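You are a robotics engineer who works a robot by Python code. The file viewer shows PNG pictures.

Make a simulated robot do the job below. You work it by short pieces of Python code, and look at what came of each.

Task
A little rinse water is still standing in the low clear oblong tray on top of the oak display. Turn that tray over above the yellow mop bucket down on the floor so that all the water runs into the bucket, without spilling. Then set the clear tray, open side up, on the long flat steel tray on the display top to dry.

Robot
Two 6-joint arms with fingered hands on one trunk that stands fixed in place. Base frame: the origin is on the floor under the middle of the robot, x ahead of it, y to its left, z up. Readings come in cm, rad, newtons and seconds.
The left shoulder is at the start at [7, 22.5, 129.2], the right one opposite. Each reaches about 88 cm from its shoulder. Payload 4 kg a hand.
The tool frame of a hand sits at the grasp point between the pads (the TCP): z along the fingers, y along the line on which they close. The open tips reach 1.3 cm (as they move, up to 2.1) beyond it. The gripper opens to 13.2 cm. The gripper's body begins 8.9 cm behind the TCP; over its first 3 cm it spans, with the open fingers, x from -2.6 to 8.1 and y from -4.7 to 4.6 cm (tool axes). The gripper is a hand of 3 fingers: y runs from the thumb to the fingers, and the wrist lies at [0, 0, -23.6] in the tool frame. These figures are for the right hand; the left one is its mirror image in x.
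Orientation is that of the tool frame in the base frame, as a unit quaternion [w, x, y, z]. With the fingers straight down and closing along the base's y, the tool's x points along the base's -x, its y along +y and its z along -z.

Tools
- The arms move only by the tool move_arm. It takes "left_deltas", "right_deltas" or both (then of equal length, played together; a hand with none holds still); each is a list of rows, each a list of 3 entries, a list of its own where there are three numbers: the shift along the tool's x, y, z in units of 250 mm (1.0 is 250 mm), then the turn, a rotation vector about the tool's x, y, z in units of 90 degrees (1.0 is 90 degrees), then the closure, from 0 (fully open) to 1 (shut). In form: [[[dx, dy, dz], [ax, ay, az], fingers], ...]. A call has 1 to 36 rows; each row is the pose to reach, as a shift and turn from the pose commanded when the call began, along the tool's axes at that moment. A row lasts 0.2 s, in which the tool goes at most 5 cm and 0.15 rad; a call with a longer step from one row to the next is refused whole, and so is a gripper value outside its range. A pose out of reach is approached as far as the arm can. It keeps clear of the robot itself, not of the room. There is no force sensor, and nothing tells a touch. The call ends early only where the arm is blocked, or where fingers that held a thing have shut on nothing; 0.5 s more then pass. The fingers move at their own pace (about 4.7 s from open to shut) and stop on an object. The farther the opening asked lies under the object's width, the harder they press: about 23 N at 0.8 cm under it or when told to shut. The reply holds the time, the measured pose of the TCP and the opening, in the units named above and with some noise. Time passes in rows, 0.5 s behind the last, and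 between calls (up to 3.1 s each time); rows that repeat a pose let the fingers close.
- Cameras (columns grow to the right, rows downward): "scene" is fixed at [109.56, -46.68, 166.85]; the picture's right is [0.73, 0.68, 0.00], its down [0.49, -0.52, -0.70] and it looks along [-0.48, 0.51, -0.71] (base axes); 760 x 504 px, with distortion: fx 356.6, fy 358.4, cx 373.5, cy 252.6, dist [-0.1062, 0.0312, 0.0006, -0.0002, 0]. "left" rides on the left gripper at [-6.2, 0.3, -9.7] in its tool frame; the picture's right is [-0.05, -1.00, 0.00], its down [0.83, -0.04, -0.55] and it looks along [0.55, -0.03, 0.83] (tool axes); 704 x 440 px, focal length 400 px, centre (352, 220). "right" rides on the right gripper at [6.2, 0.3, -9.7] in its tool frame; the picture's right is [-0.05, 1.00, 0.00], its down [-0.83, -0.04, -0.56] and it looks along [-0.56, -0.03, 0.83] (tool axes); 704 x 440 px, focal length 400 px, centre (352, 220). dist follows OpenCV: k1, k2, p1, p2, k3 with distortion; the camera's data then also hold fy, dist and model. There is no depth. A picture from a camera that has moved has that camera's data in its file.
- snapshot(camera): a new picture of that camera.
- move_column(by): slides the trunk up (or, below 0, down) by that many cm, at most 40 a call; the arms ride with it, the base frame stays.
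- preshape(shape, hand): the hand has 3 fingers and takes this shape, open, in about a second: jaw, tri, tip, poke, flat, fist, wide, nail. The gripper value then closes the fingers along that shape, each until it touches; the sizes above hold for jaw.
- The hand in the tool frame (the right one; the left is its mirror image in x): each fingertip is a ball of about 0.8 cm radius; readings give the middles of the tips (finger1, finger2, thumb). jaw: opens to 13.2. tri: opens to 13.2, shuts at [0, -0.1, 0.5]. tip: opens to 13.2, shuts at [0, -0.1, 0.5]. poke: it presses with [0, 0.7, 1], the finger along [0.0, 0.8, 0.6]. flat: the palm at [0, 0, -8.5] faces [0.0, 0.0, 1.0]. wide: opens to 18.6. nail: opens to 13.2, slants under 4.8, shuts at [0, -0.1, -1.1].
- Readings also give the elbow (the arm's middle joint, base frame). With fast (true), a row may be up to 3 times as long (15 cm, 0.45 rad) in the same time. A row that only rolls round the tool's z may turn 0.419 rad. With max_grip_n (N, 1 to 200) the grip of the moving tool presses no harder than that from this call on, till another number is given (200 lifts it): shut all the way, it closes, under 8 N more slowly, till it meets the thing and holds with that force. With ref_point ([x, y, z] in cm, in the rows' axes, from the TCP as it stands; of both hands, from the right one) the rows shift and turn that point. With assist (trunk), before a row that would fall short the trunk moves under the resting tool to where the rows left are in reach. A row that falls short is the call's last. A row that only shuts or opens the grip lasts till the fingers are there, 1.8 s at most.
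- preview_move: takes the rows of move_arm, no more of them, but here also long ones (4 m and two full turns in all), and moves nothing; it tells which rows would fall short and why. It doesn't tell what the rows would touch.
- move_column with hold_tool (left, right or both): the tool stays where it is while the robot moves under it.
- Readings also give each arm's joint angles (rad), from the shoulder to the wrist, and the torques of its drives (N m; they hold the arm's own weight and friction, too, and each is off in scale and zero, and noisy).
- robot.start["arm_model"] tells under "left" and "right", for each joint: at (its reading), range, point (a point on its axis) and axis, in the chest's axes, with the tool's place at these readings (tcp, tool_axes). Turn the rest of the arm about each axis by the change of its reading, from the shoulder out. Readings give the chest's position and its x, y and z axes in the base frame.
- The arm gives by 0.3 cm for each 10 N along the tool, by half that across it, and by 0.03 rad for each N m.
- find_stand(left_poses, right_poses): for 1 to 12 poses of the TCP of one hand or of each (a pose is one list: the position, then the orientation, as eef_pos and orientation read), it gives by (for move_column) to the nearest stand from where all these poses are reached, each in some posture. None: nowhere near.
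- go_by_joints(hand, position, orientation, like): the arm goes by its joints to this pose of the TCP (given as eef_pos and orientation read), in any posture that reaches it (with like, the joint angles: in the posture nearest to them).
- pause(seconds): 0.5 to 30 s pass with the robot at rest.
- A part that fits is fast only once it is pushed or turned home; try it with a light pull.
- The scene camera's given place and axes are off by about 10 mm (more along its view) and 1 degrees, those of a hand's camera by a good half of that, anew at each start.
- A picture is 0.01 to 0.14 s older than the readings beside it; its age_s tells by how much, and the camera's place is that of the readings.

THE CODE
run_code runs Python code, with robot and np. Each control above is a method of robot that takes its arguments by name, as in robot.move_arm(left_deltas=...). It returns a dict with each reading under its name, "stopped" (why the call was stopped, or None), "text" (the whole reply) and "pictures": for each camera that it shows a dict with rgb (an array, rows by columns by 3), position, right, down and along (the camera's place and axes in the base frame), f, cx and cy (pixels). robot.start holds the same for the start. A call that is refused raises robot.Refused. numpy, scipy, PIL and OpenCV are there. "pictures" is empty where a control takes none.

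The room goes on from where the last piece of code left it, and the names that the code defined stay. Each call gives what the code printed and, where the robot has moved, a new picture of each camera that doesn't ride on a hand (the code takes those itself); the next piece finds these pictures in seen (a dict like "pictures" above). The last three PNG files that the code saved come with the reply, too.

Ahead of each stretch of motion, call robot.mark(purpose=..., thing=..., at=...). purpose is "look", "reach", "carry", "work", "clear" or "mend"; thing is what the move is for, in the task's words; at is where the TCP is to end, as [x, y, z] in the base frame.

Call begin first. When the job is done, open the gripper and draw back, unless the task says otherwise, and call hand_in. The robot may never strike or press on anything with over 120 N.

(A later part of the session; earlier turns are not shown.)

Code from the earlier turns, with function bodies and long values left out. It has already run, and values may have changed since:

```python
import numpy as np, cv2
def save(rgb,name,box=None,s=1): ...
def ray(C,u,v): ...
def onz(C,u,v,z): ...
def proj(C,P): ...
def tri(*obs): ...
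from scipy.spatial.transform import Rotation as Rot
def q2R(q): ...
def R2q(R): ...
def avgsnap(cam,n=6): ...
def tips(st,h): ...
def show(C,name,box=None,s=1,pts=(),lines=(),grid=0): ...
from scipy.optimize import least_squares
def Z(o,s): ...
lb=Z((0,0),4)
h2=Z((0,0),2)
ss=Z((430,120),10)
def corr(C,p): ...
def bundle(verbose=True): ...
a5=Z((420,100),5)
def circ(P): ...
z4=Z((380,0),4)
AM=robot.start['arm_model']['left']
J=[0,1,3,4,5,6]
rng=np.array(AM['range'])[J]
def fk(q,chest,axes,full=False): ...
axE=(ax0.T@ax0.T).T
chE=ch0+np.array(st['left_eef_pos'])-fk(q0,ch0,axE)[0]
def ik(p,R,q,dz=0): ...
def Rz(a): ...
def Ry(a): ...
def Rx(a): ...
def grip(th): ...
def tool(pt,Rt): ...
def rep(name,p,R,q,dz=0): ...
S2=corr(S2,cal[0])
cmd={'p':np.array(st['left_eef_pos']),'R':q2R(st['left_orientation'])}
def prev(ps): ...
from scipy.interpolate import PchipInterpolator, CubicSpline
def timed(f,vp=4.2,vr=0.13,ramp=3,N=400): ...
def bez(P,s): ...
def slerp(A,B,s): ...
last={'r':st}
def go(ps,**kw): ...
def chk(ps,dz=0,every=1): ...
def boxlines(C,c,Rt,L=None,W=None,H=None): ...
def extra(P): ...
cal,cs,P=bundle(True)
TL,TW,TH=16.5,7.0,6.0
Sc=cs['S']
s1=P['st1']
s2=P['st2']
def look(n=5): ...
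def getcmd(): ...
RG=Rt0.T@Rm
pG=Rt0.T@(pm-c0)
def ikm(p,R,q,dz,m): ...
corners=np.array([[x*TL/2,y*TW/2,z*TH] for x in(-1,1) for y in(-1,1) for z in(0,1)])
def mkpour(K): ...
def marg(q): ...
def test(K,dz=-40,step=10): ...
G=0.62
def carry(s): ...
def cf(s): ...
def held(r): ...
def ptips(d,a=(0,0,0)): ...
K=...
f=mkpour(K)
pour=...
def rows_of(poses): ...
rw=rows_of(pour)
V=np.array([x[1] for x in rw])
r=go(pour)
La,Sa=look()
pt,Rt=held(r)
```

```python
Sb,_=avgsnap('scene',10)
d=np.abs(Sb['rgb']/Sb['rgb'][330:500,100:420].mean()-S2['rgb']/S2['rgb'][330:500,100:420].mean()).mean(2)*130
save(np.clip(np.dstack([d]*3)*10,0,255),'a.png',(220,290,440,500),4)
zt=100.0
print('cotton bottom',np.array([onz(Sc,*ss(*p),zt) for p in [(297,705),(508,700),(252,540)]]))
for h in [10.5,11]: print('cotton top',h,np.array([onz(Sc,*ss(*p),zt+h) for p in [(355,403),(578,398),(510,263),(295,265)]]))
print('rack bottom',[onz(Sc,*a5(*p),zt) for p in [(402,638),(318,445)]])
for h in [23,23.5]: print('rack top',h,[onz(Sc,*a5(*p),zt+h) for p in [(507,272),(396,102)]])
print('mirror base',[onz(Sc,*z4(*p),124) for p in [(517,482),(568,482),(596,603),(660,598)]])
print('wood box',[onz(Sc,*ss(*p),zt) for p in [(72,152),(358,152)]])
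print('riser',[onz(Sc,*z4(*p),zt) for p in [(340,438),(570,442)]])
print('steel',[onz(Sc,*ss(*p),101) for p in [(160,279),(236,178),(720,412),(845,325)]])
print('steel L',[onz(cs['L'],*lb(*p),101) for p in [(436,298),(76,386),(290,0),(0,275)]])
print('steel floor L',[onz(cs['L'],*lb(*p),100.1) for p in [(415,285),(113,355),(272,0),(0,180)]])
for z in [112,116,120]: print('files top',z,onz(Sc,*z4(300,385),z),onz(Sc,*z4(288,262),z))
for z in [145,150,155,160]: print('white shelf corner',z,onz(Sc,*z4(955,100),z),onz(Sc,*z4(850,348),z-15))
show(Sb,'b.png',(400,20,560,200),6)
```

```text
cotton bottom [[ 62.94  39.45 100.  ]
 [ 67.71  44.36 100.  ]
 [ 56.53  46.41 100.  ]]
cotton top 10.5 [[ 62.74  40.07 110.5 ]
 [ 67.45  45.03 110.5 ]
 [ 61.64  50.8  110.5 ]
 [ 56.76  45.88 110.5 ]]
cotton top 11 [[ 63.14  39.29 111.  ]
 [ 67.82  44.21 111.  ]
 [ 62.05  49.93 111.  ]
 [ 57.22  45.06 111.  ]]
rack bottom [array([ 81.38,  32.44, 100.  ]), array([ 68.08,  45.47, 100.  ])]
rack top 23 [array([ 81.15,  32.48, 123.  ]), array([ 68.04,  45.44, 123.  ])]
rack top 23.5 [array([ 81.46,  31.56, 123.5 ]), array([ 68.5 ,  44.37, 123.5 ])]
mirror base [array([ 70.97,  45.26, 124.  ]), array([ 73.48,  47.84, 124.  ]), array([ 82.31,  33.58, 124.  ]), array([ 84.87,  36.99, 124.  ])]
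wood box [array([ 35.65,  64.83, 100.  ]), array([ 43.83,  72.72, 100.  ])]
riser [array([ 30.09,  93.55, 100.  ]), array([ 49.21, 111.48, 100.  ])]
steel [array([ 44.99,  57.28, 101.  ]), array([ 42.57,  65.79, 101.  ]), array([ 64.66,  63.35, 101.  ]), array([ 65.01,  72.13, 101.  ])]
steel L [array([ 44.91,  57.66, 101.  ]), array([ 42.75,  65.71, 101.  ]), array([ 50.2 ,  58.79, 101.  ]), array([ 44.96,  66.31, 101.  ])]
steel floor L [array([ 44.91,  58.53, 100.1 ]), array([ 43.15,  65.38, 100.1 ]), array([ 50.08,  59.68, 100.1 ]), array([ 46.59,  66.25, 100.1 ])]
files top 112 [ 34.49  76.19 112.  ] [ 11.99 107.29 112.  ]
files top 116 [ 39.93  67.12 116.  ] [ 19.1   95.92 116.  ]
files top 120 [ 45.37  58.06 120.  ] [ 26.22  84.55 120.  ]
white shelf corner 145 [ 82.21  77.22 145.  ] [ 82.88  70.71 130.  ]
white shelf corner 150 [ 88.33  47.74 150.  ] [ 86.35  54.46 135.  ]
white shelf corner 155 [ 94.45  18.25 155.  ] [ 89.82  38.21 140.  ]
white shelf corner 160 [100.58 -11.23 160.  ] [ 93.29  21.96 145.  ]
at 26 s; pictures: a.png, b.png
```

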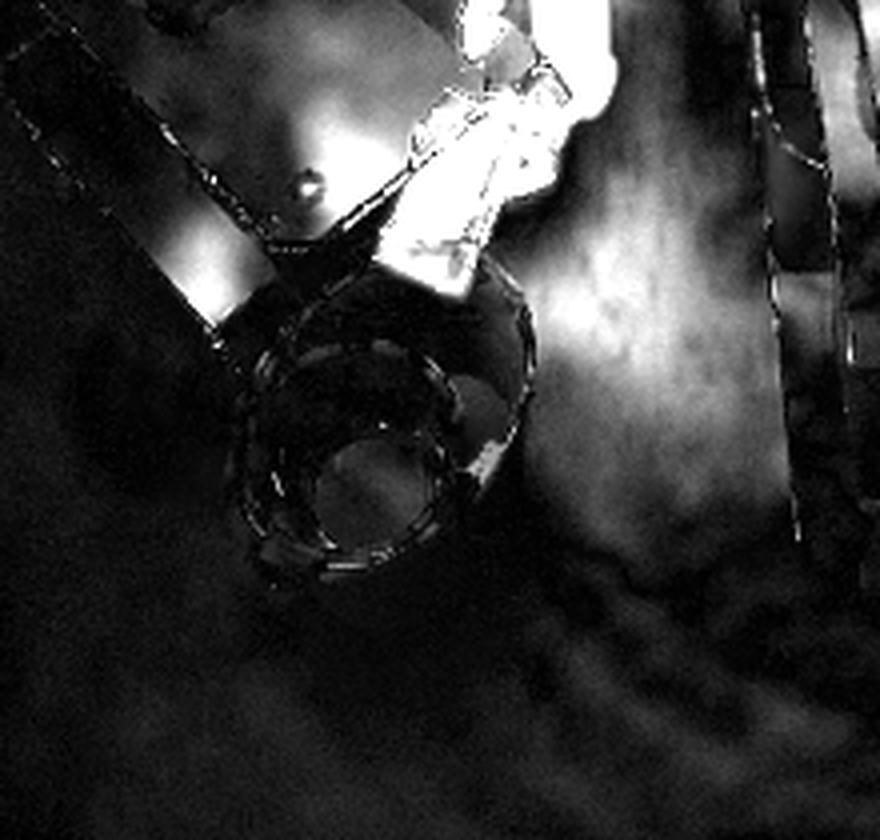

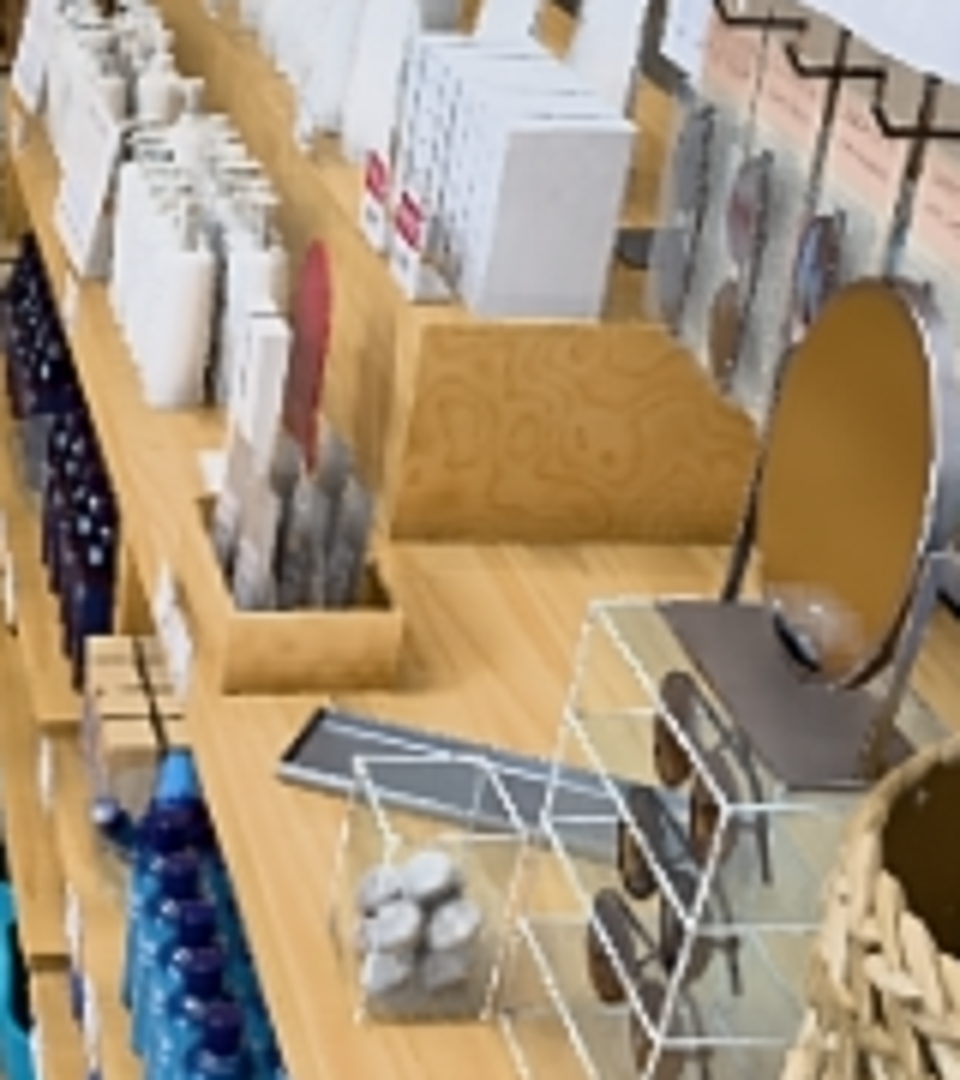

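```python
for z in [115,120,125,130]: print('hook tip',z,onz(Sc,546,40,z),'glasses',onz(Sc,*z4(620,290),z-14))
wT=pG-23.6*RG[:,2];print('wrist in tray frame',wT)
# carry knots: wrist x, y, tray bottom z, heading
KC=np.array([[48,19,108,-42],[51,19,113,-8],[48.5,23,114.5,28],[46.3,31,114.5,48],[46,42,114,45],[46,53,112,28],[46.0,62.3,106.5,16.0]])
def mkc(KC):
    I=PchipInterpolator(np.linspace(0,1,len(KC)),KC)
    def g(s):
        x,y,z,h=I(s);Rt=Rz(h);pt=np.array([x,y,0])-Rt@wT;pt[2]=z;return pt,Rt
    return g
gC=mkc(KC)
def pdist(poly,p): return -cv2.pointPolygonTest(np.array(poly,np.float32),(float(p[0]),float(p[1])),True)
rack=[(81.4,32.4),(68.05,45.45),(80,57.6),(93.3,44.5)];cot=[(62.9,39.5),(67.7,44.4),(61.9,50.3),(56.7,45.7)]
outl=np.array([[x,y,0] for x in np.linspace(-TL/2,TL/2,9) for y in(-TW/2,TW/2)]+[[-4,7,0],[-4,-7,0]])
def testc(g,dz=0,n=19,q=None):
    qs=[np.array([2.5,-.1,1.9,.9,-.7,-.2]) if q is None else q]*2
    for s in np.linspace(0,1,n):
        pt,Rt=g(s);p,R=tool(pt,Rt);o=[ikm(p,R,qs[m],dz,m+1) for m in (0,1)];qs=[x[0] for x in o];O=pt+outl@Rt.T
        print('%.2f'%s,p.round(0),qs[1],'m %.2f %.2f e %.1f %.1f'%(marg(qs[0]),marg(qs[1]),o[0][1],o[1][1]),'rack %.1f cot %.1f low %.1f'%(min(pdist(rack,x) for x in O),min(pdist(cot,x) for x in O),(pt+corners@Rt.T)[:,2].min()),'wz %.0f'%(p-23.6*R[:,2])[2])
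testc(gC)
ptE,RtE=gC(0);ptE=ptE-[0,0,40]
ctr0=f(178)[0]+f(178)[1][:,2]*3;ctrE=ptE+[0,0,3];print(ctr0,ctrE)
IB=PchipInterpolator([0,.25,.5,.75,1],np.array([[-72,28,178,*ctr0],[-64,27,133,48,-5.5,52],[-55,19,89,50,-3,56],[-48,9,44,54,2.5,63],[-42,0,0,*ctrE]]))
def gB(s):
    v=IB(s);Rt=Rz(v[0])@Ry(v[1])@Rx(-v[2]);return v[3:]-3*Rt[:,2],Rt
print();testc(gB,-40,13,np.array(r['left_joint angles'])[J])
```

```text
hook tip 115 [ 28.23 175.77 115.  ] glasses [ 31.6  162.73 101.  ]
hook tip 120 [ 36.04 153.98 120.  ] glasses [ 37.47 146.65 106.  ]
hook tip 125 [ 43.86 132.2  125.  ] glasses [ 43.34 130.57 111.  ]
hook tip 130 [ 51.68 110.42 130.  ] glasses [ 49.21 114.5  116.  ]
wrist in tray frame [-15.12   0.41  23.27]
0.00 [ 58.  10. 112.] [ 2.66 -0.17  2.04  1.42 -0.5  -0.32] m 0.25 0.23 e 0.0 0.0 rack 25.9 cot 23.2 low 108.0 wz 131
0.06 [ 61.  12. 114.] [ 2.68 -0.15  1.97  1.28 -0.4  -0.  ] m 0.27 0.25 e 0.0 0.0 rack 22.8 cot 20.6 low 110.1 wz 133
0.11 [ 63.  14. 116.] [ 2.69 -0.14  1.92  1.05 -0.32  0.38] m 0.27 0.26 e 0.0 0.0 rack 19.9 cot 18.0 low 111.9 wz 135
0.17 [ 64.  17. 117.] [ 2.71 -0.14  1.89  0.72 -0.25  0.87] m 0.28 0.26 e 0.0 0.0 rack 15.2 cot 15.5 low 113.0 wz 136
0.22 [ 64.  20. 117.] [ 2.73 -0.12  1.91  0.14 -0.21  1.6 ] m 0.30 0.24 e 0.0 0.0 rack 11.1 cot 12.5 low 113.7 wz 137
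0.28 [ 62.  25. 118.] [ 2.77 -0.06  1.95 -0.51 -0.26  2.37] m 0.29 0.20 e 0.0 0.0 rack 8.3 cot 9.9 low 114.3 wz 138
0.33 [ 60.  29. 118.] [ 2.79  0.02  1.99 -0.86 -0.36  2.8 ] m 0.26 0.17 e 0.0 0.0 rack 6.5 cot 4.8 low 114.5 wz 138
0.39 [ 58.  33. 118.] [ 2.82  0.13  2.02 -1.08 -0.48  3.05] m 0.02 -0.05 e 0.0 0.0 rack 5.2 cot -0.6 low 114.5 wz 138
0.44 [ 56.  37. 118.] [ 2.85  0.27  2.04 -1.24 -0.62  3.2 ] m -0.14 -0.20 e 0.0 0.0 rack 4.1 cot -2.3 low 114.5 wz 138
0.50 [ 55.  41. 118.] [ 2.87  0.42  2.03 -1.36 -0.73  3.24] m -0.18 -0.24 e 0.0 0.0 rack 3.2 cot -2.9 low 114.5 wz 138
0.56 [ 55.  44. 118.] [ 2.9   0.58  2.01 -1.47 -0.81  3.18] m -0.14 -0.18 e 0.0 0.0 rack 4.8 cot -2.9 low 114.4 wz 138
0.61 [ 55.  48. 118.] [ 2.93  0.75  1.96 -1.56 -0.89  3.08] m -0.05 -0.08 e 0.0 0.0 rack 7.1 cot -1.1 low 114.2 wz 138
0.67 [ 56.  51. 118.] [ 2.96  0.9   1.9  -1.62 -0.95  2.95] m 0.07 0.01 e 0.0 0.0 rack 9.0 cot -0.9 low 114.0 wz 137
0.72 [ 56.  54. 117.] [ 2.98  1.02  1.82 -1.65 -0.96  2.77] m 0.13 -0.01 e 0.0 0.0 rack 9.0 cot -0.4 low 113.6 wz 137
0.78 [ 57.  57. 117.] [ 3.    1.12  1.74 -1.64 -0.93  2.53] m 0.14 -0.03 e 0.0 0.0 rack 9.6 cot 1.1 low 112.9 wz 136
0.83 [ 58.  59. 116.] [ 2.99  1.18  1.64 -1.58 -0.88  2.29] m 0.17 -0.02 e 0.0 0.0 rack 10.3 cot 2.8 low 112.0 wz 135
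0.89 [ 58.  61. 114.] [ 2.95  1.22  1.55 -1.49 -0.82  2.09] m 0.22 0.01 e 0.0 0.0 rack 10.9 cot 4.5 low 110.7 wz 134
0.94 [ 59.  64. 113.] [ 2.87  1.23  1.45 -1.35 -0.75  1.87] m 0.30 0.09 e 0.0 0.0 rack 11.7 cot 6.5 low 108.8 wz 132
1.00 [ 59.  66. 110.] [ 2.75  1.2   1.33 -1.14 -0.66  1.63] m 0.42 0.22 e 0.0 0.0 rack 12.6 cot 8.5 low 106.5 wz 130
[47.93 -6.42 51.63] [58.96  8.58 71.  ]

0.00 [47. -5. 52.] [ 1.14 -0.14  1.07  2.   -1.98  1.56] m 0.07 0.03 e 0.0 0.0 rack 44.4 cot 41.6 low 45.0 wz 41
0.08 [47. -4. 52.] [ 1.13 -0.11  0.94  1.83 -1.94  1.45] m 0.10 0.07 e 0.0 0.0 rack 45.5 cot 42.4 low 44.4 wz 42
0.17 [47. -4. 52.] [ 1.17 -0.08  0.87  1.67 -1.9   1.34] m 0.12 0.11 e 0.0 0.0 rack 46.7 cot 43.0 low 44.1 wz 43
0.25 [48. -4. 52.] [ 1.24 -0.07  0.87  1.52 -1.84  1.2 ] m 0.16 0.17 e 0.0 0.0 rack 48.0 cot 43.6 low 44.2 wz 46
0.33 [48. -3. 53.] [ 1.34 -0.06  0.93  1.38 -1.77  1.04] m 0.21 0.24 e 0.0 0.0 rack 49.1 cot 43.9 low 45.2 wz 50
0.42 [49. -2. 55.] [ 1.49 -0.05  1.04  1.27 -1.68  0.86] m 0.30 0.33 e 0.0 0.0 rack 49.3 cot 43.8 low 47.3 wz 55
0.50 [50. -1. 57.] [ 1.66 -0.05  1.18  1.18 -1.55  0.69] m 0.36 0.36 e 0.0 0.0 rack 48.5 cot 42.1 low 50.0 wz 61
0.58 [51.  0. 59.] [ 1.84 -0.04  1.34  1.11 -1.4   0.53] m 0.37 0.36 e 0.0 0.0 rack 45.5 cot 39.7 low 51.7 wz 67
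0.67 [52.  2. 61.] [ 2.03 -0.03  1.5   1.07 -1.22  0.39] m 0.38 0.37 e 0.0 0.0 rack 41.4 cot 36.6 low 54.3 wz 74
0.75 [53.  4. 64.] [ 2.21 -0.03  1.66  1.06 -1.04  0.25] m 0.38 0.37 e 0.0 0.0 rack 37.3 cot 32.9 low 57.2 wz 79
0.83 [55.  6. 66.] [ 2.38 -0.05  1.8   1.09 -0.84  0.11] m 0.36 0.35 e 0.0 0.0 rack 33.3 cot 29.4 low 60.4 wz 84
0.92 [56.  8. 69.] [ 2.53 -0.09  1.93  1.2  -0.66 -0.07] m 0.32 0.31 e 0.0 0.0 rack 29.5 cot 26.1 low 64.0 wz 88
1.00 [58. 10. 72.] [ 2.66 -0.17  2.04  1.42 -0.5  -0.32] m 0.25 0.23 e 0.0 0.0 rack 25.9 cot 23.2 low 68.0 wz 91
at 26 s; pictures: none, as the robot has not moved
```

```python
import time
from scipy.optimize import minimize
# quick forward kinematics, path as a Bezier curve in joint space (real arm = model 2)
AX=[np.array(AM['axis'][j])/np.linalg.norm(AM['axis'][j]) for j in J];PT=[np.array(AM['point'][j]) for j in J]
def fkv(Q):
    n=len(Q);R=np.tile(np.eye(3),(n,1,1));t=np.zeros((n,3))
    for k,j in enumerate(J):
        Rj=Rot.from_rotvec(np.outer(Q[:,k]-AM['at'][j],AX[k])).as_matrix()
        t=t+np.einsum('nij,nj->ni',R,PT[k]-Rj@PT[k]);R=R@Rj
    A=axE.T
    return chE+(R@np.array(AM['tcp'])+t)@A.T, A@R@np.array(AM['tool_axes']).T
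def boxd(Pn,c,ang,half):
    d=np.abs((Pn-c)@Rz(ang))-half
    return np.linalg.norm(np.maximum(d,0),axis=-1)+np.minimum(d.max(-1),0)
OBS={'rack':(np.array([80.7,45.0,115]),45.6,np.array([8.5,9.35,15])),'cot':(np.array([62.3,45.0,105.4]),45.6,np.array([3.55,4.25,5.4])),
     'top':(np.array([70,70,50]),45,np.array([30,60,50.8])),'files':(np.array([34.5,74,110]),45,np.array([5.8,7.5,12])),'rhand':(np.array([61,-5,147]),0,np.array([6,8.5,15]))}
body=np.array([[x,y,z] for x in np.linspace(-TL/2,TL/2,9) for y in np.linspace(-TW/2,TW/2,3) for z in(0,TH)]+[[-4,7,7],[-4,-7,7],[-2,5,2],[-2,-5,2],[0,0,17]])
def clr(p,R):
    Rt=R@RG.T;pt=p-Rt@pG;B=pt[:,None]+np.einsum('nij,mj->nmi',Rt,body)
    return {k:boxd(B,*o).min(1) for k,o in OBS.items()},Rt,pt
qA=ikm(*tool(*mkc(np.array([[47,18,108,-45]]*2))(0)),np.array([2.6,-.17,2,1.4,-.5,-.3]),0,2)[0]
qB=ikm(*tool(*gC(1)),np.array([2.75,1.2,1.33,-1.14,-.66,1.63]),0,2)[0]
from scipy.special import comb
sN=np.linspace(0,1,50);deg=6
Bm=np.array([comb(deg,i)*sN**i*(1-sN)**(deg-i) for i in range(deg+1)]).T
def path(x): return Bm@np.vstack([qA,x.reshape(-1,6),qB])
def resp(x):
    Q=path(x);p,R=fkv(Q);c,Rt,pt=clr(p,R)
    r=[3*np.maximum(0,4.0-c['rack']),3*np.maximum(0,3.3-c['cot']),3*np.maximum(0,4-c['top']),3*np.maximum(0,5-c['files']),3*np.maximum(0,7-c['rhand']),
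       (100*np.maximum(0,Q-(rng[:,1]-.07))).ravel(),(100*np.maximum(0,rng[:,0]+.07-Q)).ravel(),30*np.maximum(0,Q[:,4]+.38),
       (2.5*Rt[:,:2,2]).ravel(),(6*np.diff(Q,axis=0)).ravel(),(.5*np.diff(p,axis=0)).ravel(),(3*np.diff(p,2,axis=0)).ravel()]
    return np.concatenate(r)
x0=np.array([qA+(qB-qA)*i/deg for i in range(1,deg)]);x0[:,2]=[2.05,2.1,2.1,2,1.7];x0[:,0]=2.85
o=least_squares(resp,x0.ravel(),max_nfev=200);Q=path(o.x);pC,RC=fkv(Q);c,RtC,ptC=clr(pC,RC)
for i in range(0,50,3): print(pC[i].round(0),Rot.from_matrix(RtC[i]).as_euler('ZYX',degrees=True).round(0),Q[i],' '.join('%s %.1f'%(k,v[i]) for k,v in c.items()))
```

```text
[ 56.   8. 112.] [-45.   0.  -0.] [ 2.69 -0.23  2.07  1.48 -0.55 -0.37] rack 27.9 cot 25.3 top 20.6 files 52.6 rhand 7.8
[ 56.  11. 112.] [-52.  -0.  -1.] [ 2.67 -0.03  2.02  1.17 -0.55 -0.33] rack 25.8 cot 22.9 top 19.2 files 50.3 rhand 8.7
[ 56.  14. 113.] [-59.  -0.  -0.] [ 2.66  0.12  1.97  0.88 -0.57 -0.27] rack 23.8 cot 20.0 top 17.2 files 48.2 rhand 10.2
[ 56.  17. 114.] [-64.  -0.   0.] [ 2.66  0.25  1.92  0.63 -0.62 -0.2 ] rack 21.8 cot 17.0 top 15.5 files 45.8 rhand 12.3
[ 56.  20. 115.] [-68.  -0.   1.] [ 2.67  0.38  1.86  0.41 -0.69 -0.14] rack 19.8 cot 14.0 top 14.1 files 42.8 rhand 15.0
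[ 56.  23. 115.] [-71.  -0.   0.] [ 2.69  0.5   1.81  0.22 -0.78 -0.09] rack 17.5 cot 11.0 top 13.2 files 39.3 rhand 16.9
[ 55.  27. 116.] [-72.  -0.   0.] [ 2.71  0.62  1.74  0.07 -0.87 -0.04] rack 15.2 cot 8.5 top 12.7 files 35.6 rhand 18.5
[ 55.  31. 117.] [-73.  -0.  -0.] [ 2.74  0.73  1.67 -0.06 -0.97 -0.  ] rack 12.7 cot 6.3 top 12.6 files 31.8 rhand 20.9
[ 54.  35. 118.] [-72.  -0.  -0.] [ 2.77  0.82  1.6  -0.16 -1.06  0.03] rack 10.1 cot 4.5 top 13.1 files 28.1 rhand 23.9
[ 54.  39. 118.] [-69.  -0.  -0.] [ 2.8   0.91  1.52 -0.26 -1.14  0.07] rack 8.5 cot 4.2 top 13.9 files 24.5 rhand 27.2
[ 54.  43. 119.] [-65.   0.  -0.] [ 2.83  0.98  1.44 -0.34 -1.2   0.13] rack 9.0 cot 4.5 top 14.5 files 21.2 rhand 30.8
[ 54.  47. 119.] [-58.   1.  -1.] [ 2.86  1.04  1.37 -0.41 -1.22  0.22] rack 7.5 cot 4.8 top 14.8 files 18.4 rhand 34.7
[ 55.  51. 119.] [-47.   1.  -1.] [ 2.89  1.09  1.31 -0.49 -1.2   0.37] rack 3.9 cot 4.6 top 14.6 files 16.5 rhand 39.0
[ 56.  55. 119.] [-34.   2.  -3.] [ 2.9   1.13  1.28 -0.57 -1.14  0.57] rack 5.3 cot 3.9 top 13.8 files 14.2 rhand 43.9
[ 57.  58. 117.] [-18.   2.  -4.] [ 2.89  1.17  1.27 -0.68 -1.03  0.84] rack 6.2 cot 3.3 top 12.0 files 12.3 rhand 49.8
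[ 58.  61. 115.] [-1.  2. -5.] [ 2.86  1.2   1.28 -0.83 -0.88  1.16] rack 8.5 cot 7.0 top 9.4 files 10.9 rhand 52.9
[ 59.  65. 111.] [13.  1. -2.] [ 2.79  1.21  1.32 -1.05 -0.71  1.51] rack 11.6 cot 8.8 top 6.5 files 9.9 rhand 56.5
at 26 s; pictures: none, as the robot has not moved
```

```python
RtE=Rz(-70);ptE=np.array([55.5,7,107.])
hs=np.array([np.cos(np.radians(16)),np.sin(np.radians(16)),0])
cH=(s1+s2)/2+hs*16.7;cH[2]=106.0;RtH=Rz(16)
qA=ikm(*tool(ptE,RtE),np.array([2.6,-.17,2,1.0,-.6,-.5]),0,2)[0]
qB=ikm(*tool(cH,RtH),np.array([2.75,1.2,1.33,-1.14,-.66,1.63]),0,2)[0];print(qA,qB)
o=least_squares(resp,o.x,max_nfev=200);Q=path(o.x);pC,RC=fkv(Q);c,RtC,ptC=clr(pC,RC)
for i in list(range(0,50,4))+[49]: print(pC[i].round(0),Rot.from_matrix(RtC[i]).as_euler('ZYX',degrees=True).round(0),Q[i],' '.join('%s %.1f'%(k,v[i]) for k,v in c.items()))
print({k:v.min() for k,v in c.items()})
ctrE=ptE+[0,0,3-40]
IB=PchipInterpolator([0,.25,.5,.75,1],np.array([[-72,28,178,*ctr0],[-67,27,133,48,-5.5,52.5],[-64,19,89,49,-3.5,56.5],[-66,9,44,51.5,1,63],[-70,0,0,*ctrE]]))
testc(gB,-40,9,np.array(r['left_joint angles'])[J])
back=timed(lambda s:(*tool(*gB(s)),G),vp=3.5,vr=.135,ramp=3);print(len(back));tx=prev(back);print(tx)
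V=np.array([x[1] for x in rows_of(back)]);print((np.linalg.norm(np.diff(V,axis=0),axis=1)*np.pi/2).max())
if tx.startswith('every row') and min(v.min() for v in c.values())>3:
    robot.mark(purpose='work',thing='let the clear tray drain into the bucket',at=[float(x) for x in cmd['p']])
    robot.pause(seconds=1.0)
    robot.mark(purpose='carry',thing='clear tray, open side up, to the steel tray',at=[float(x) for x in back[-1][0]])
    r=go(back)
    La,Sa=look()
    show(La,'l.png',None,2)
```

```text
[ 2.58 -0.05  1.94  1.06 -0.7  -0.49] [ 2.8   1.26  1.35 -1.23 -0.69  1.65]
[ 55.   9. 111.] [-70.   0.   0.] [ 2.58 -0.05  1.94  1.06 -0.7  -0.49] rack 28.2 cot 24.5 top 19.2 files 52.7 rhand 8.7
[ 55.  13. 112.] [-76.  -0.  -0.] [ 2.58  0.16  1.87  0.74 -0.74 -0.41] rack 25.0 cot 20.0 top 16.2 files 48.0 rhand 10.7
[ 55.  18. 113.] [-78.  -0.   0.] [ 2.6   0.33  1.81  0.47 -0.8  -0.32] rack 21.7 cot 15.5 top 13.9 files 43.3 rhand 14.1
[ 55.  23. 114.] [-80.  -0.  -0.] [ 2.63  0.49  1.75  0.24 -0.88 -0.23] rack 18.4 cot 11.1 top 12.4 files 38.6 rhand 17.9
[ 54.  28. 116.] [-79.   0.  -0.] [ 2.67  0.64  1.68  0.04 -0.98 -0.15] rack 14.9 cot 7.5 top 11.8 files 33.6 rhand 20.3
[ 54.  34. 117.] [-77.   0.  -0.] [ 2.72  0.78  1.59 -0.12 -1.08 -0.07] rack 11.0 cot 4.4 top 12.2 files 28.5 rhand 23.8
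[ 54.  40. 118.] [-72.   0.  -0.] [ 2.77  0.91  1.5  -0.25 -1.16  0.01] rack 8.4 cot 3.4 top 13.2 files 23.8 rhand 28.1
[ 54.  45. 119.] [-63.   0.  -1.] [ 2.82  1.01  1.4  -0.36 -1.21  0.13] rack 9.4 cot 4.0 top 13.9 files 19.9 rhand 32.7
[ 55.  50. 119.] [-51.   0.  -1.] [ 2.87  1.09  1.32 -0.45 -1.21  0.29] rack 4.7 cot 4.4 top 14.4 files 17.0 rhand 37.7
[ 55.  54. 119.] [-37.   1.  -2.] [ 2.89  1.14  1.27 -0.55 -1.15  0.51] rack 5.3 cot 4.1 top 13.9 files 14.4 rhand 43.3
[ 57.  58. 117.] [-20.   2.  -3.] [ 2.9   1.18  1.26 -0.68 -1.04  0.8 ] rack 6.6 cot 3.3 top 12.2 files 11.9 rhand 49.8
[ 57.  62. 114.] [-2.  3. -3.] [ 2.87  1.21  1.29 -0.87 -0.89  1.16] rack 9.2 cot 7.6 top 9.3 files 10.3 rhand 53.4
[ 58.  65. 111.] [13.  1. -1.] [ 2.82  1.25  1.34 -1.15 -0.73  1.55] rack 12.5 cot 9.0 top 5.9 files 9.2 rhand 57.2
[ 58.  66. 110.] [16.  0. -0.] [ 2.8   1.26  1.35 -1.23 -0.69  1.65] rack 13.3 cot 9.1 top 5.2 files 8.9 rhand 58.2
{'rack': np.float64(3.9684017521795707), 'cot': np.float64(3.246458366802466), 'top': np.float64(5.200189153727493), 'files': np.float64(8.899092571352835), 'rhand': np.float64(8.732799228896198)}
0.00 [47. -5. 52.] [ 1.14 -0.14  1.07  2.   -1.98  1.56] m 0.07 0.03 e 0.0 0.0 rack 44.4 cot 41.6 low 45.0 wz 41
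0.12 [47. -4. 52.] [ 1.15 -0.09  0.88  1.74 -1.92  1.42] m 0.11 0.08 e 0.0 0.0 rack 46.1 cot 42.6 low 44.3 wz 42
0.25 [48. -4. 53.] [ 1.23 -0.07  0.81  1.48 -1.86  1.25] m 0.13 0.14 e 0.0 0.0 rack 48.1 cot 43.5 low 44.7 wz 47
0.38 [48. -3. 54.] [ 1.39 -0.07  0.87  1.26 -1.78  1.03] m 0.18 0.22 e 0.0 0.0 rack 49.0 cot 43.7 low 46.7 wz 53
0.50 [49. -2. 57.] [ 1.61 -0.08  1.04  1.08 -1.65  0.76] m 0.31 0.32 e 0.0 0.0 rack 48.1 cot 41.6 low 50.5 wz 61
0.62 [50.  0. 60.] [ 1.88 -0.1   1.26  0.94 -1.46  0.5 ] m 0.31 0.30 e 0.0 0.0 rack 44.2 cot 37.9 low 53.2 wz 71
0.75 [51.  3. 64.] [ 2.15 -0.11  1.5   0.88 -1.22  0.22] m 0.31 0.29 e 0.0 0.0 rack 38.7 cot 33.6 low 57.2 wz 79
0.88 [53.  6. 67.] [ 2.39 -0.1   1.73  0.91 -0.96 -0.08] m 0.31 0.30 e 0.0 0.0 rack 33.4 cot 29.1 low 61.7 wz 86
1.00 [55.  9. 71.] [ 2.58 -0.05  1.94  1.06 -0.7  -0.49] m 0.36 0.35 e 0.0 0.0 rack 28.2 cot 24.5 low 67.0 wz 90
27
every row is in reach
0.1319575227455834
stopped: None
clock: 33.0
left_eef_pos: [54.95, 8.85, 70.66]
left_orientation: [0.234, 0.551, 0.782, -0.174]
left_finger_gap: 6.37
left_shape: jaw
left_fingertips: [[-1.15, 3.95, 0.52], [1.24, 3.92, 0.42], [0.01, -4.16, 0.36]]
left_joint angles: [2.56, -0.044, 0.0, 1.899, 1.028, -0.707, -0.459]
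left_joint torques: [12.47, 1.4, 0.89, -5.7, 0.18, -0.28, 0.03]
left_elbow: [27.43, 20.92, 114.33]
right_eef_pos: [62.75, -5.05, 93.02]
left joints allow a turn about the tool's z of: [2.443, -3.316]
trunk travel left (down, up): [-42.5, 41.5]
chest position: [1.66, 0.03, 89.2]
chest axes: [[0.9998, -0.0001, -0.0193], [0.0001, 1.0, 0.0], [0.0193, 0.0, 0.9998]]
err [-0.03  0.06 -0.09] [ 0.19  0.34 -0.14]
at 33 s; pictures: scene, l.png
```

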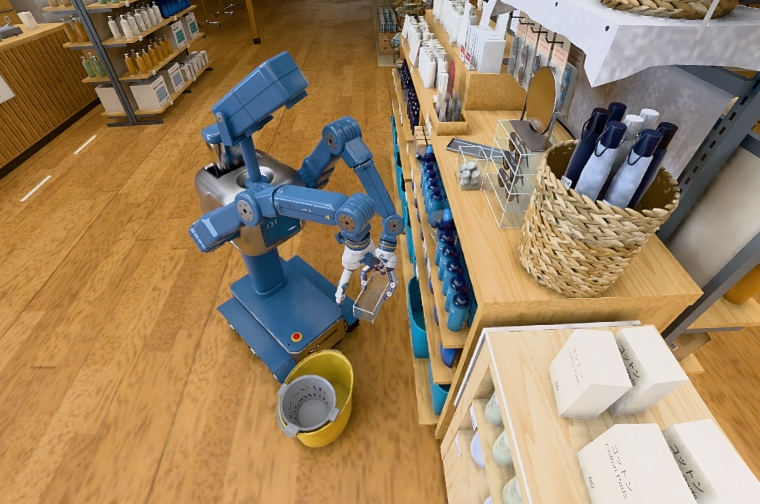

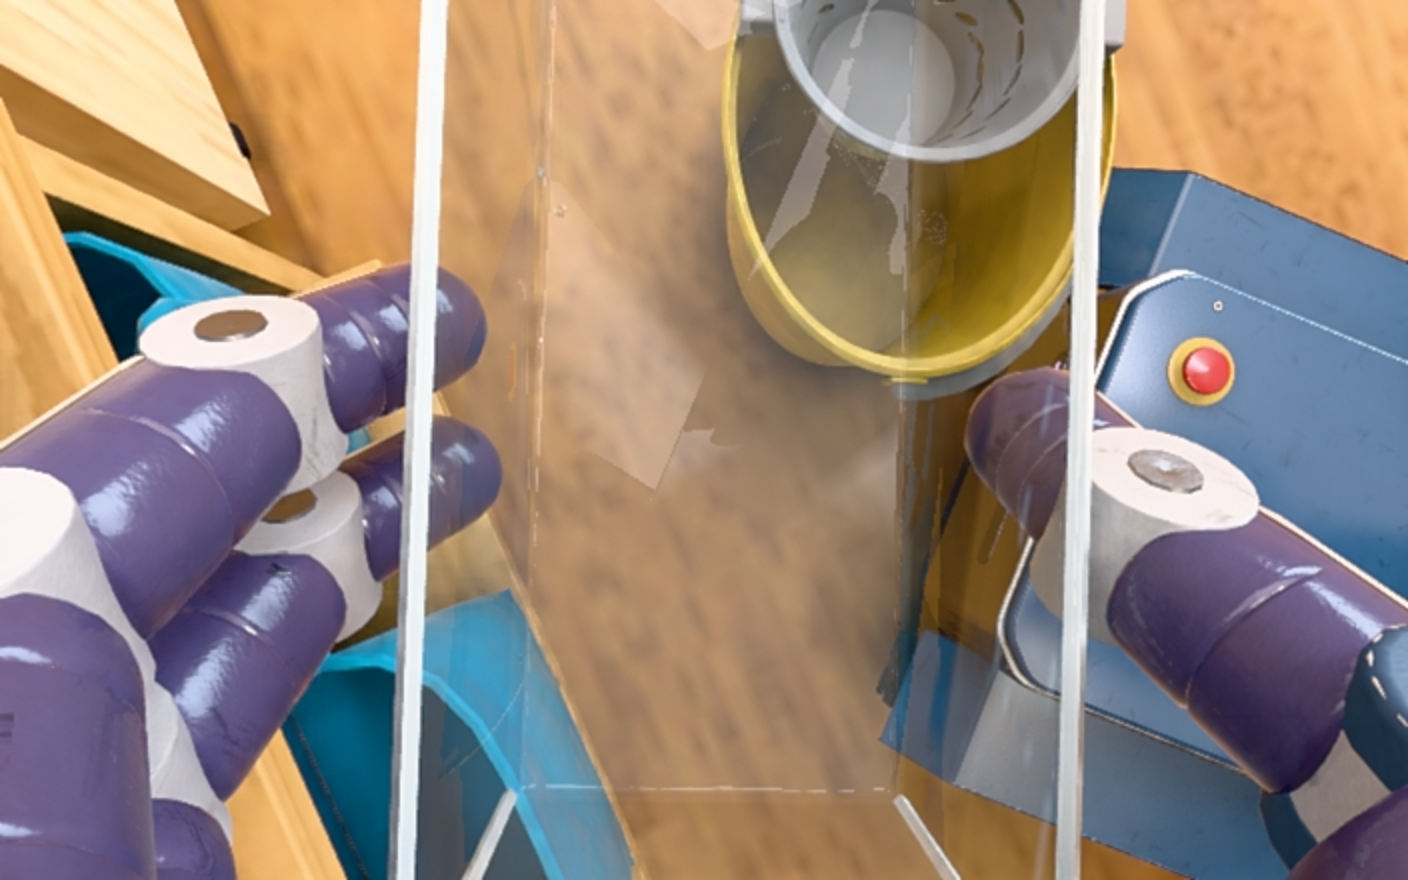

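```python
robot.mark(purpose='carry',thing='clear tray to the long flat steel tray',at=[float(x) for x in cmd['p']+[0,0,40]])
r=robot.move_column(by=40);last['r']=r;print(r['text'])
p,R=getcmd();print(p,cmd['p'],np.degrees(Rot.from_matrix(R@cmd['R'].T).as_rotvec()))
cmd['p'],cmd['R']=p,R
CP=np.vstack([qA,o.x.reshape(-1,6),qB])
def cf2(s):
    p,R=fkv(bez(CP,s)[None]);u,_,vt=np.linalg.svd(R[0]);return p[0],u@vt,G
ps=timed(cf2,vp=3.3,vr=.10,ramp=3);print(len(ps));print(prev(ps))
La,Sa=look()
def obl(C,k):
    c,a,h=OBS[k];return boxlines(C,c-[0,0,h[2]],Rz(a),2*h[0],2*h[1],2*h[2])
show(Sa,'a.png',(300,60,580,300),4,lines=obl(Sa,'cot')+obl(Sa,'rack')+boxlines(Sa,*held(r)))
```

```text
clock: 38.4
left_eef_pos: [55.15, 8.83, 110.6]
left_orientation: [0.234, 0.55, 0.782, -0.175]
left_finger_gap: 6.37
left_shape: jaw
left_fingertips: [[-1.15, 3.95, 0.52], [1.24, 3.92, 0.42], [0.01, -4.16, 0.36]]
left_joint angles: [2.574, -0.047, 0.0, 1.927, 1.044, -0.702, -0.476]
left_joint torques: [13.15, 1.52, 0.92, -5.26, 0.17, -0.3, 0.02]
left_elbow: [26.91, 20.97, 154.99]
right_eef_pos: [63.09, -5.06, 133.07]
right_orientation: [0.005, 0.01, 1.0, 0.004]
right_finger_gap: 13.2
right_shape: jaw
right_fingertips: [[1.24, 7.46, 0.52], [-1.19, 7.41, 0.48], [-0.05, -7.44, 0.34]]
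right_joint angles: [2.412, -0.298, 0.0, 0.66, 0.222, -1.695, -1.316]
right_joint torques: [16.51, 5.38, 1.26, -4.14, -0.21, 0.05, 0.16]
right_elbow: [30.15, -12.97, 150.16]
trunk travel left (down, up): [-82.5, 1.5]
chest position: [2.49, -0.09, 129.22]
chest axes: [[0.9998, 0.0, -0.0198], [0.0, 1.0, 0.0001], [0.0198, -0.0001, 0.9998]]
[ 54.97   8.85 110.71] [54.98  8.79 70.75] [0.02 0.02 0.01]
29
every row is in reach
at 38 s; pictures: scene, a.png
```

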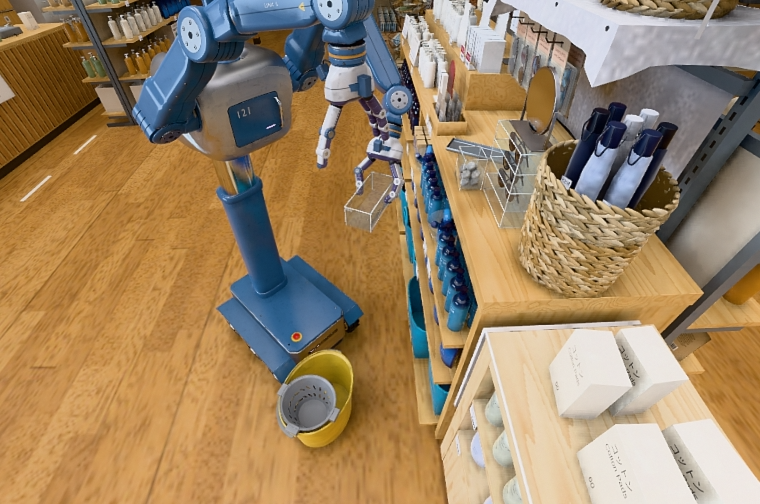

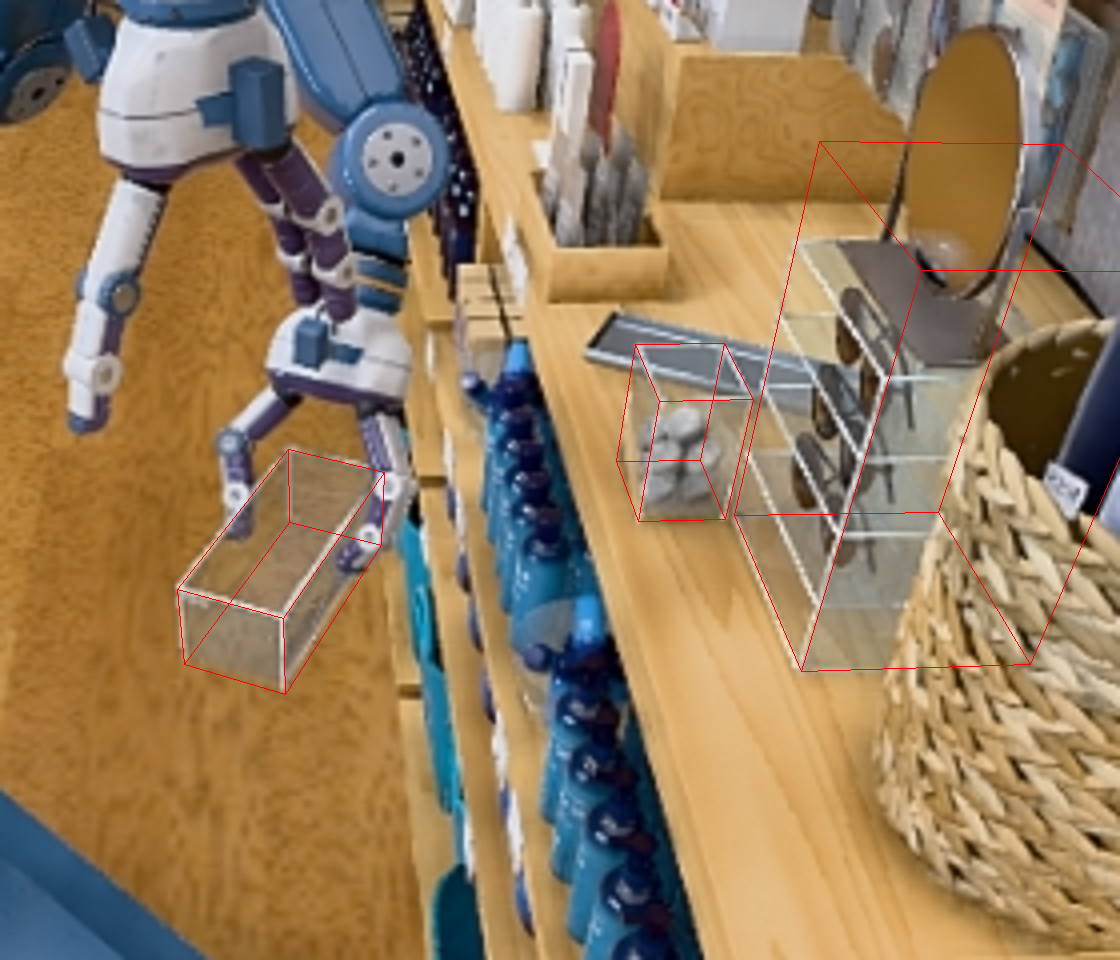

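```python
robot.mark(purpose='carry',thing='clear tray to the long flat steel tray',at=[float(x) for x in ps[-1][0]-[0,0,5.8]])
r=go(ps)
LH,_=avgsnap('left',8);SH,_=avgsnap('scene',8);stH=r
La=corr(LH,cal[2]);Sa=corr(SH,cal[0])
show(La,'l.png',None,2)
show(Sa,'a.png',(400,40,560,200),6,lines=boxlines(Sa,*held(r)))
print(held(r)[0],Rot.from_matrix(held(r)[1]).as_euler('ZYX',degrees=True))
```

```text
stopped: None
clock: 45.2
left_eef_pos: [58.1, 65.92, 109.75]
left_orientation: [0.286, -0.127, 0.949, 0.032]
left_finger_gap: 6.37
left_shape: jaw
left_fingertips: [[-1.15, 3.95, 0.52], [1.24, 3.92, 0.42], [0.01, -4.16, 0.36]]
left_joint angles: [2.782, 1.241, 0.0, 1.337, -1.176, -0.695, 1.613]
left_joint torques: [8.87, -13.99, 0.89, -3.59, -0.19, 0.78, 0.01]
left_elbow: [13.63, 52.84, 138.26]
right_eef_pos: [63.0, -5.0, 133.03]
left joints allow a turn about the tool's z of: [4.538, -1.396]
trunk travel left (down, up): [-82.5, 1.5]
chest position: [2.48, 0.0, 129.09]
chest axes: [[0.9998, -0.0001, -0.0192], [0.0001, 1.0, -0.0002], [0.0192, 0.0002, 0.9998]]
err [0.05 0.02 0.  ] [-0.31  0.68 -0.52]
[ 59.88  66.28 105.98] [15.48  0.74 -0.11]
at 45 s; pictures: scene, l.png, a.png
```

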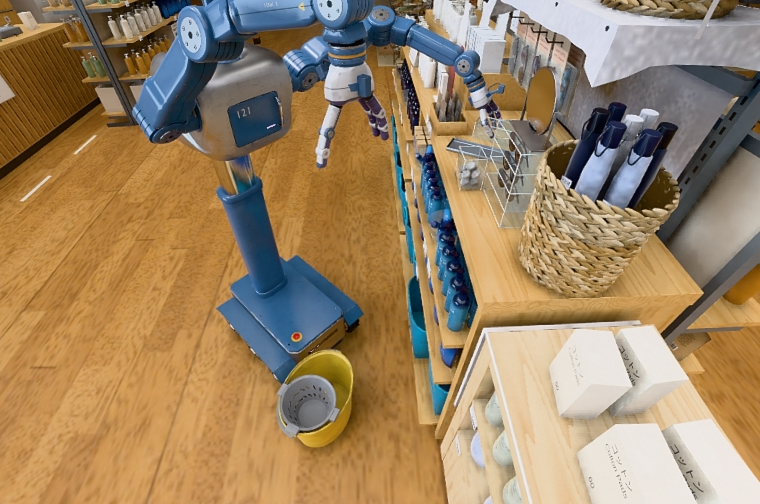

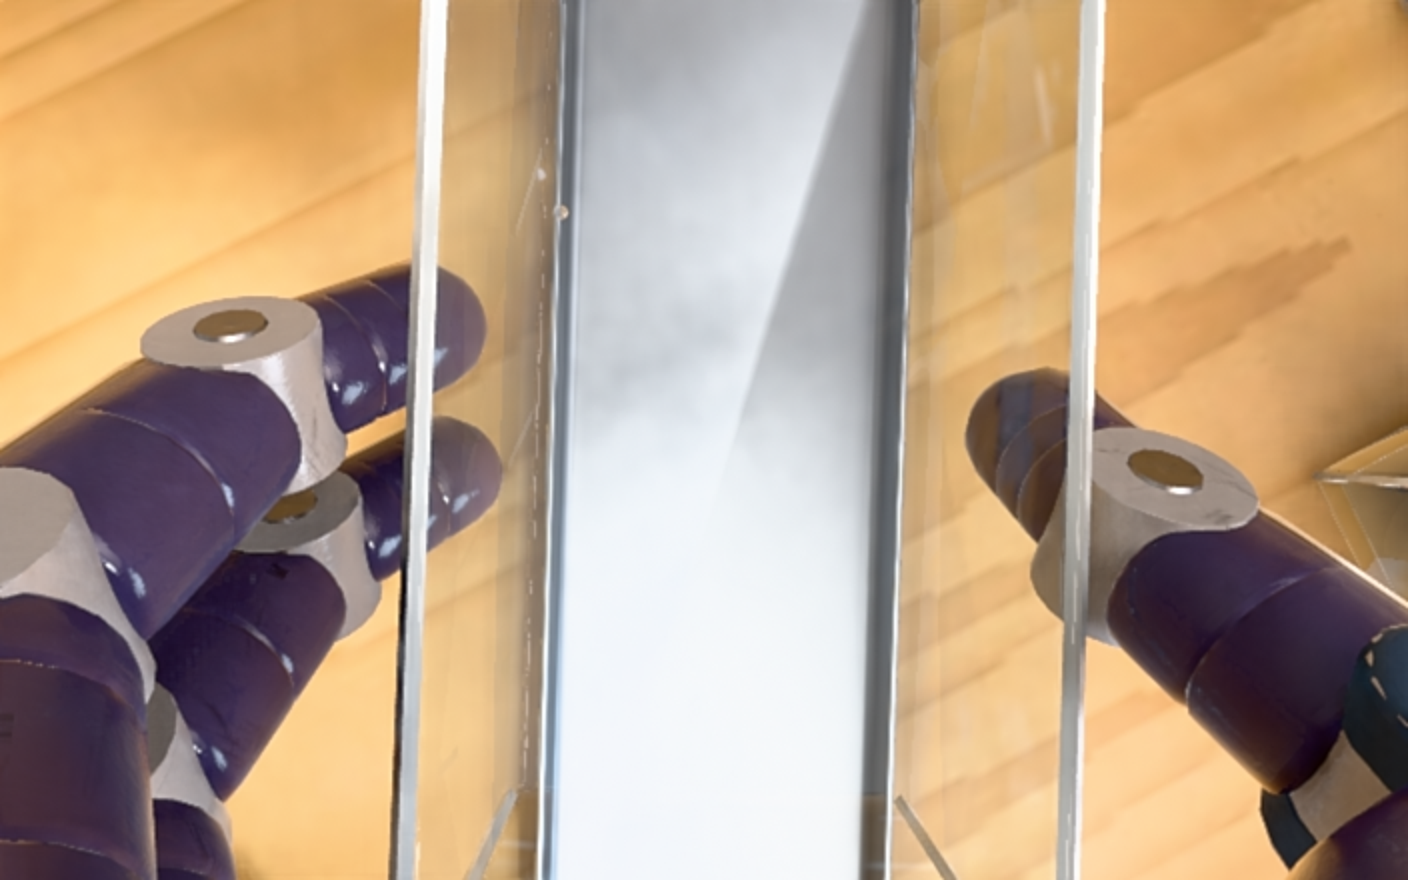

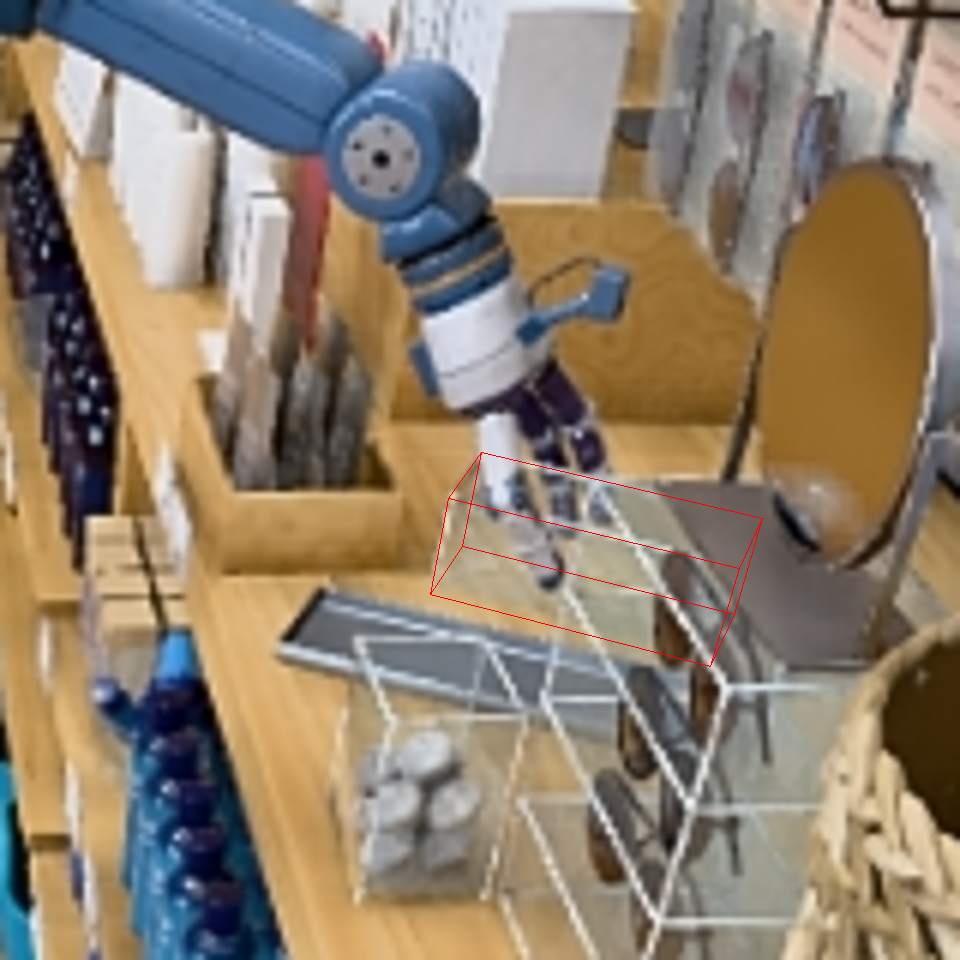

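```python
pt,Rt=held(stH);s0=(s1+s2)/2
def loc(uv,z): return Rt.T@(onz(La,*h2(*uv),z)-pt)
def locS(uv,z,C=None): return Rz(16).T@(onz(C or La,*h2(*uv),z)-[s0[0],s0[1],0])
g=La['rgb'];yel=(g[...,0]-g[...,2])/g.sum(2)
for v in [4,60,150,250,330,435]:
    row=yel[v-2:v+3].mean(0);idx=np.where(row[255:475]<.09)[0]+255
    a,b=idx.min(),idx.max()+1
    A=locS((2*a,2*v+1),101);B=locS((2*b,2*v+1),101);print(v,a,b,A,B,'mid %.2f w %.2f'%((A[1]+B[1])/2,A[1]-B[1]))
print('floor edges',[locS(uv,100.15) for uv in [(584,5),(886,5),(560,875),(860,875)]])
def onplane(uv,h):
    o_,d=ray(La,*h2(*uv));n=Rt[:,2];return o_+d*((pt+n*h-o_)@n)/(d@n)
print('clear rim',[Rt.T@(onplane(uv,5.9)-pt) for uv in [(420,5),(1106,5),(389,875),(1083,875)]])
print('clear rim in steel frame',[Rz(16).T@(onplane(uv,5.9)-[s0[0],s0[1],0]) for uv in [(420,5),(1106,5),(389,875),(1083,875)]])
print('clear bottom',[Rt.T@(onplane(uv,0)-pt) for uv in [(513,792),(899,798)]])
S2c=dict(Sc);S2c['rgb']=S2['rgb']
lat=np.array([-hs[1],hs[0],0])
ls=[proj(S2c,[s0+hs*l-lat*4.4,s0+hs*l+lat*4.4]) for l in (0,25,26,27)]+[proj(S2c,[s0+k*lat*4.4,s0+hs*27+k*lat*4.4]) for k in (-1,1)]
g=S2['rgb'];bl=(g[...,2]-g[...,0])/g.sum(2)
Cb=dict(S2c);Cb['rgb']=np.dstack([np.clip(128+bl*1800,0,255)]*3)
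show(Cb,'a.png',(490,135,545,180),22,lines=ls);show(S2c,'b.png',(490,135,545,180),22,lines=ls)
show(La,'l.png',(250,0,480,120),6)
```

```text
4 279 459 [ 24.81   3.71 101.  ] [ 25.25  -5.01 101.  ] mid -0.65 w 8.72
60 277 458 [ 22.14   3.75 101.  ] [ 22.53  -5.04 101.  ] mid -0.65 w 8.78
150 275 455 [ 17.84   3.74 101.  ] [ 18.13  -5.02 101.  ] mid -0.64 w 8.76
250 267 452 [ 13.02   4.01 101.  ] [ 13.22  -5.01 101.  ] mid -0.50 w 9.02
330 264 449 [  9.15   4.06 101.  ] [  9.26  -4.98 101.  ] mid -0.46 w 9.04
435 268 446 [  4.04   3.75 101.  ] [  4.05  -4.98 101.  ] mid -0.62 w 8.73
floor edges [array([ 25.38,   3.2 , 100.15]), array([ 25.76,  -4.44, 100.15]), array([  3.47,   3.27, 100.15]), array([  3.47,  -4.41, 100.15])]
clear rim [array([2.38, 3.57, 5.9 ]), array([ 2.81, -3.77,  5.9 ]), array([-6.73,  3.58,  5.9 ]), array([-6.65, -3.84,  5.9 ])]
clear rim in steel frame [array([ 19.2 ,   3.54, 111.84]), array([ 19.56,  -3.81, 111.85]), array([ 10.09,   3.63, 111.96]), array([ 10.1 ,  -3.79, 111.97])]
clear bottom [array([-8.45,  3.37, -0.  ]), array([-8.46, -3.6 ,  0.  ])]
code37:19: RuntimeWarning: invalid value encountered in divide
  g=S2['rgb'];bl=(g[...,2]-g[...,0])/g.sum(2)
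code3:18: RuntimeWarning: invalid value encountered in cast
  im=Image.fromarray(np.asarray(C['rgb']).astype(np.uint8))
at 45 s; pictures: a.png, b.png, l.png
```

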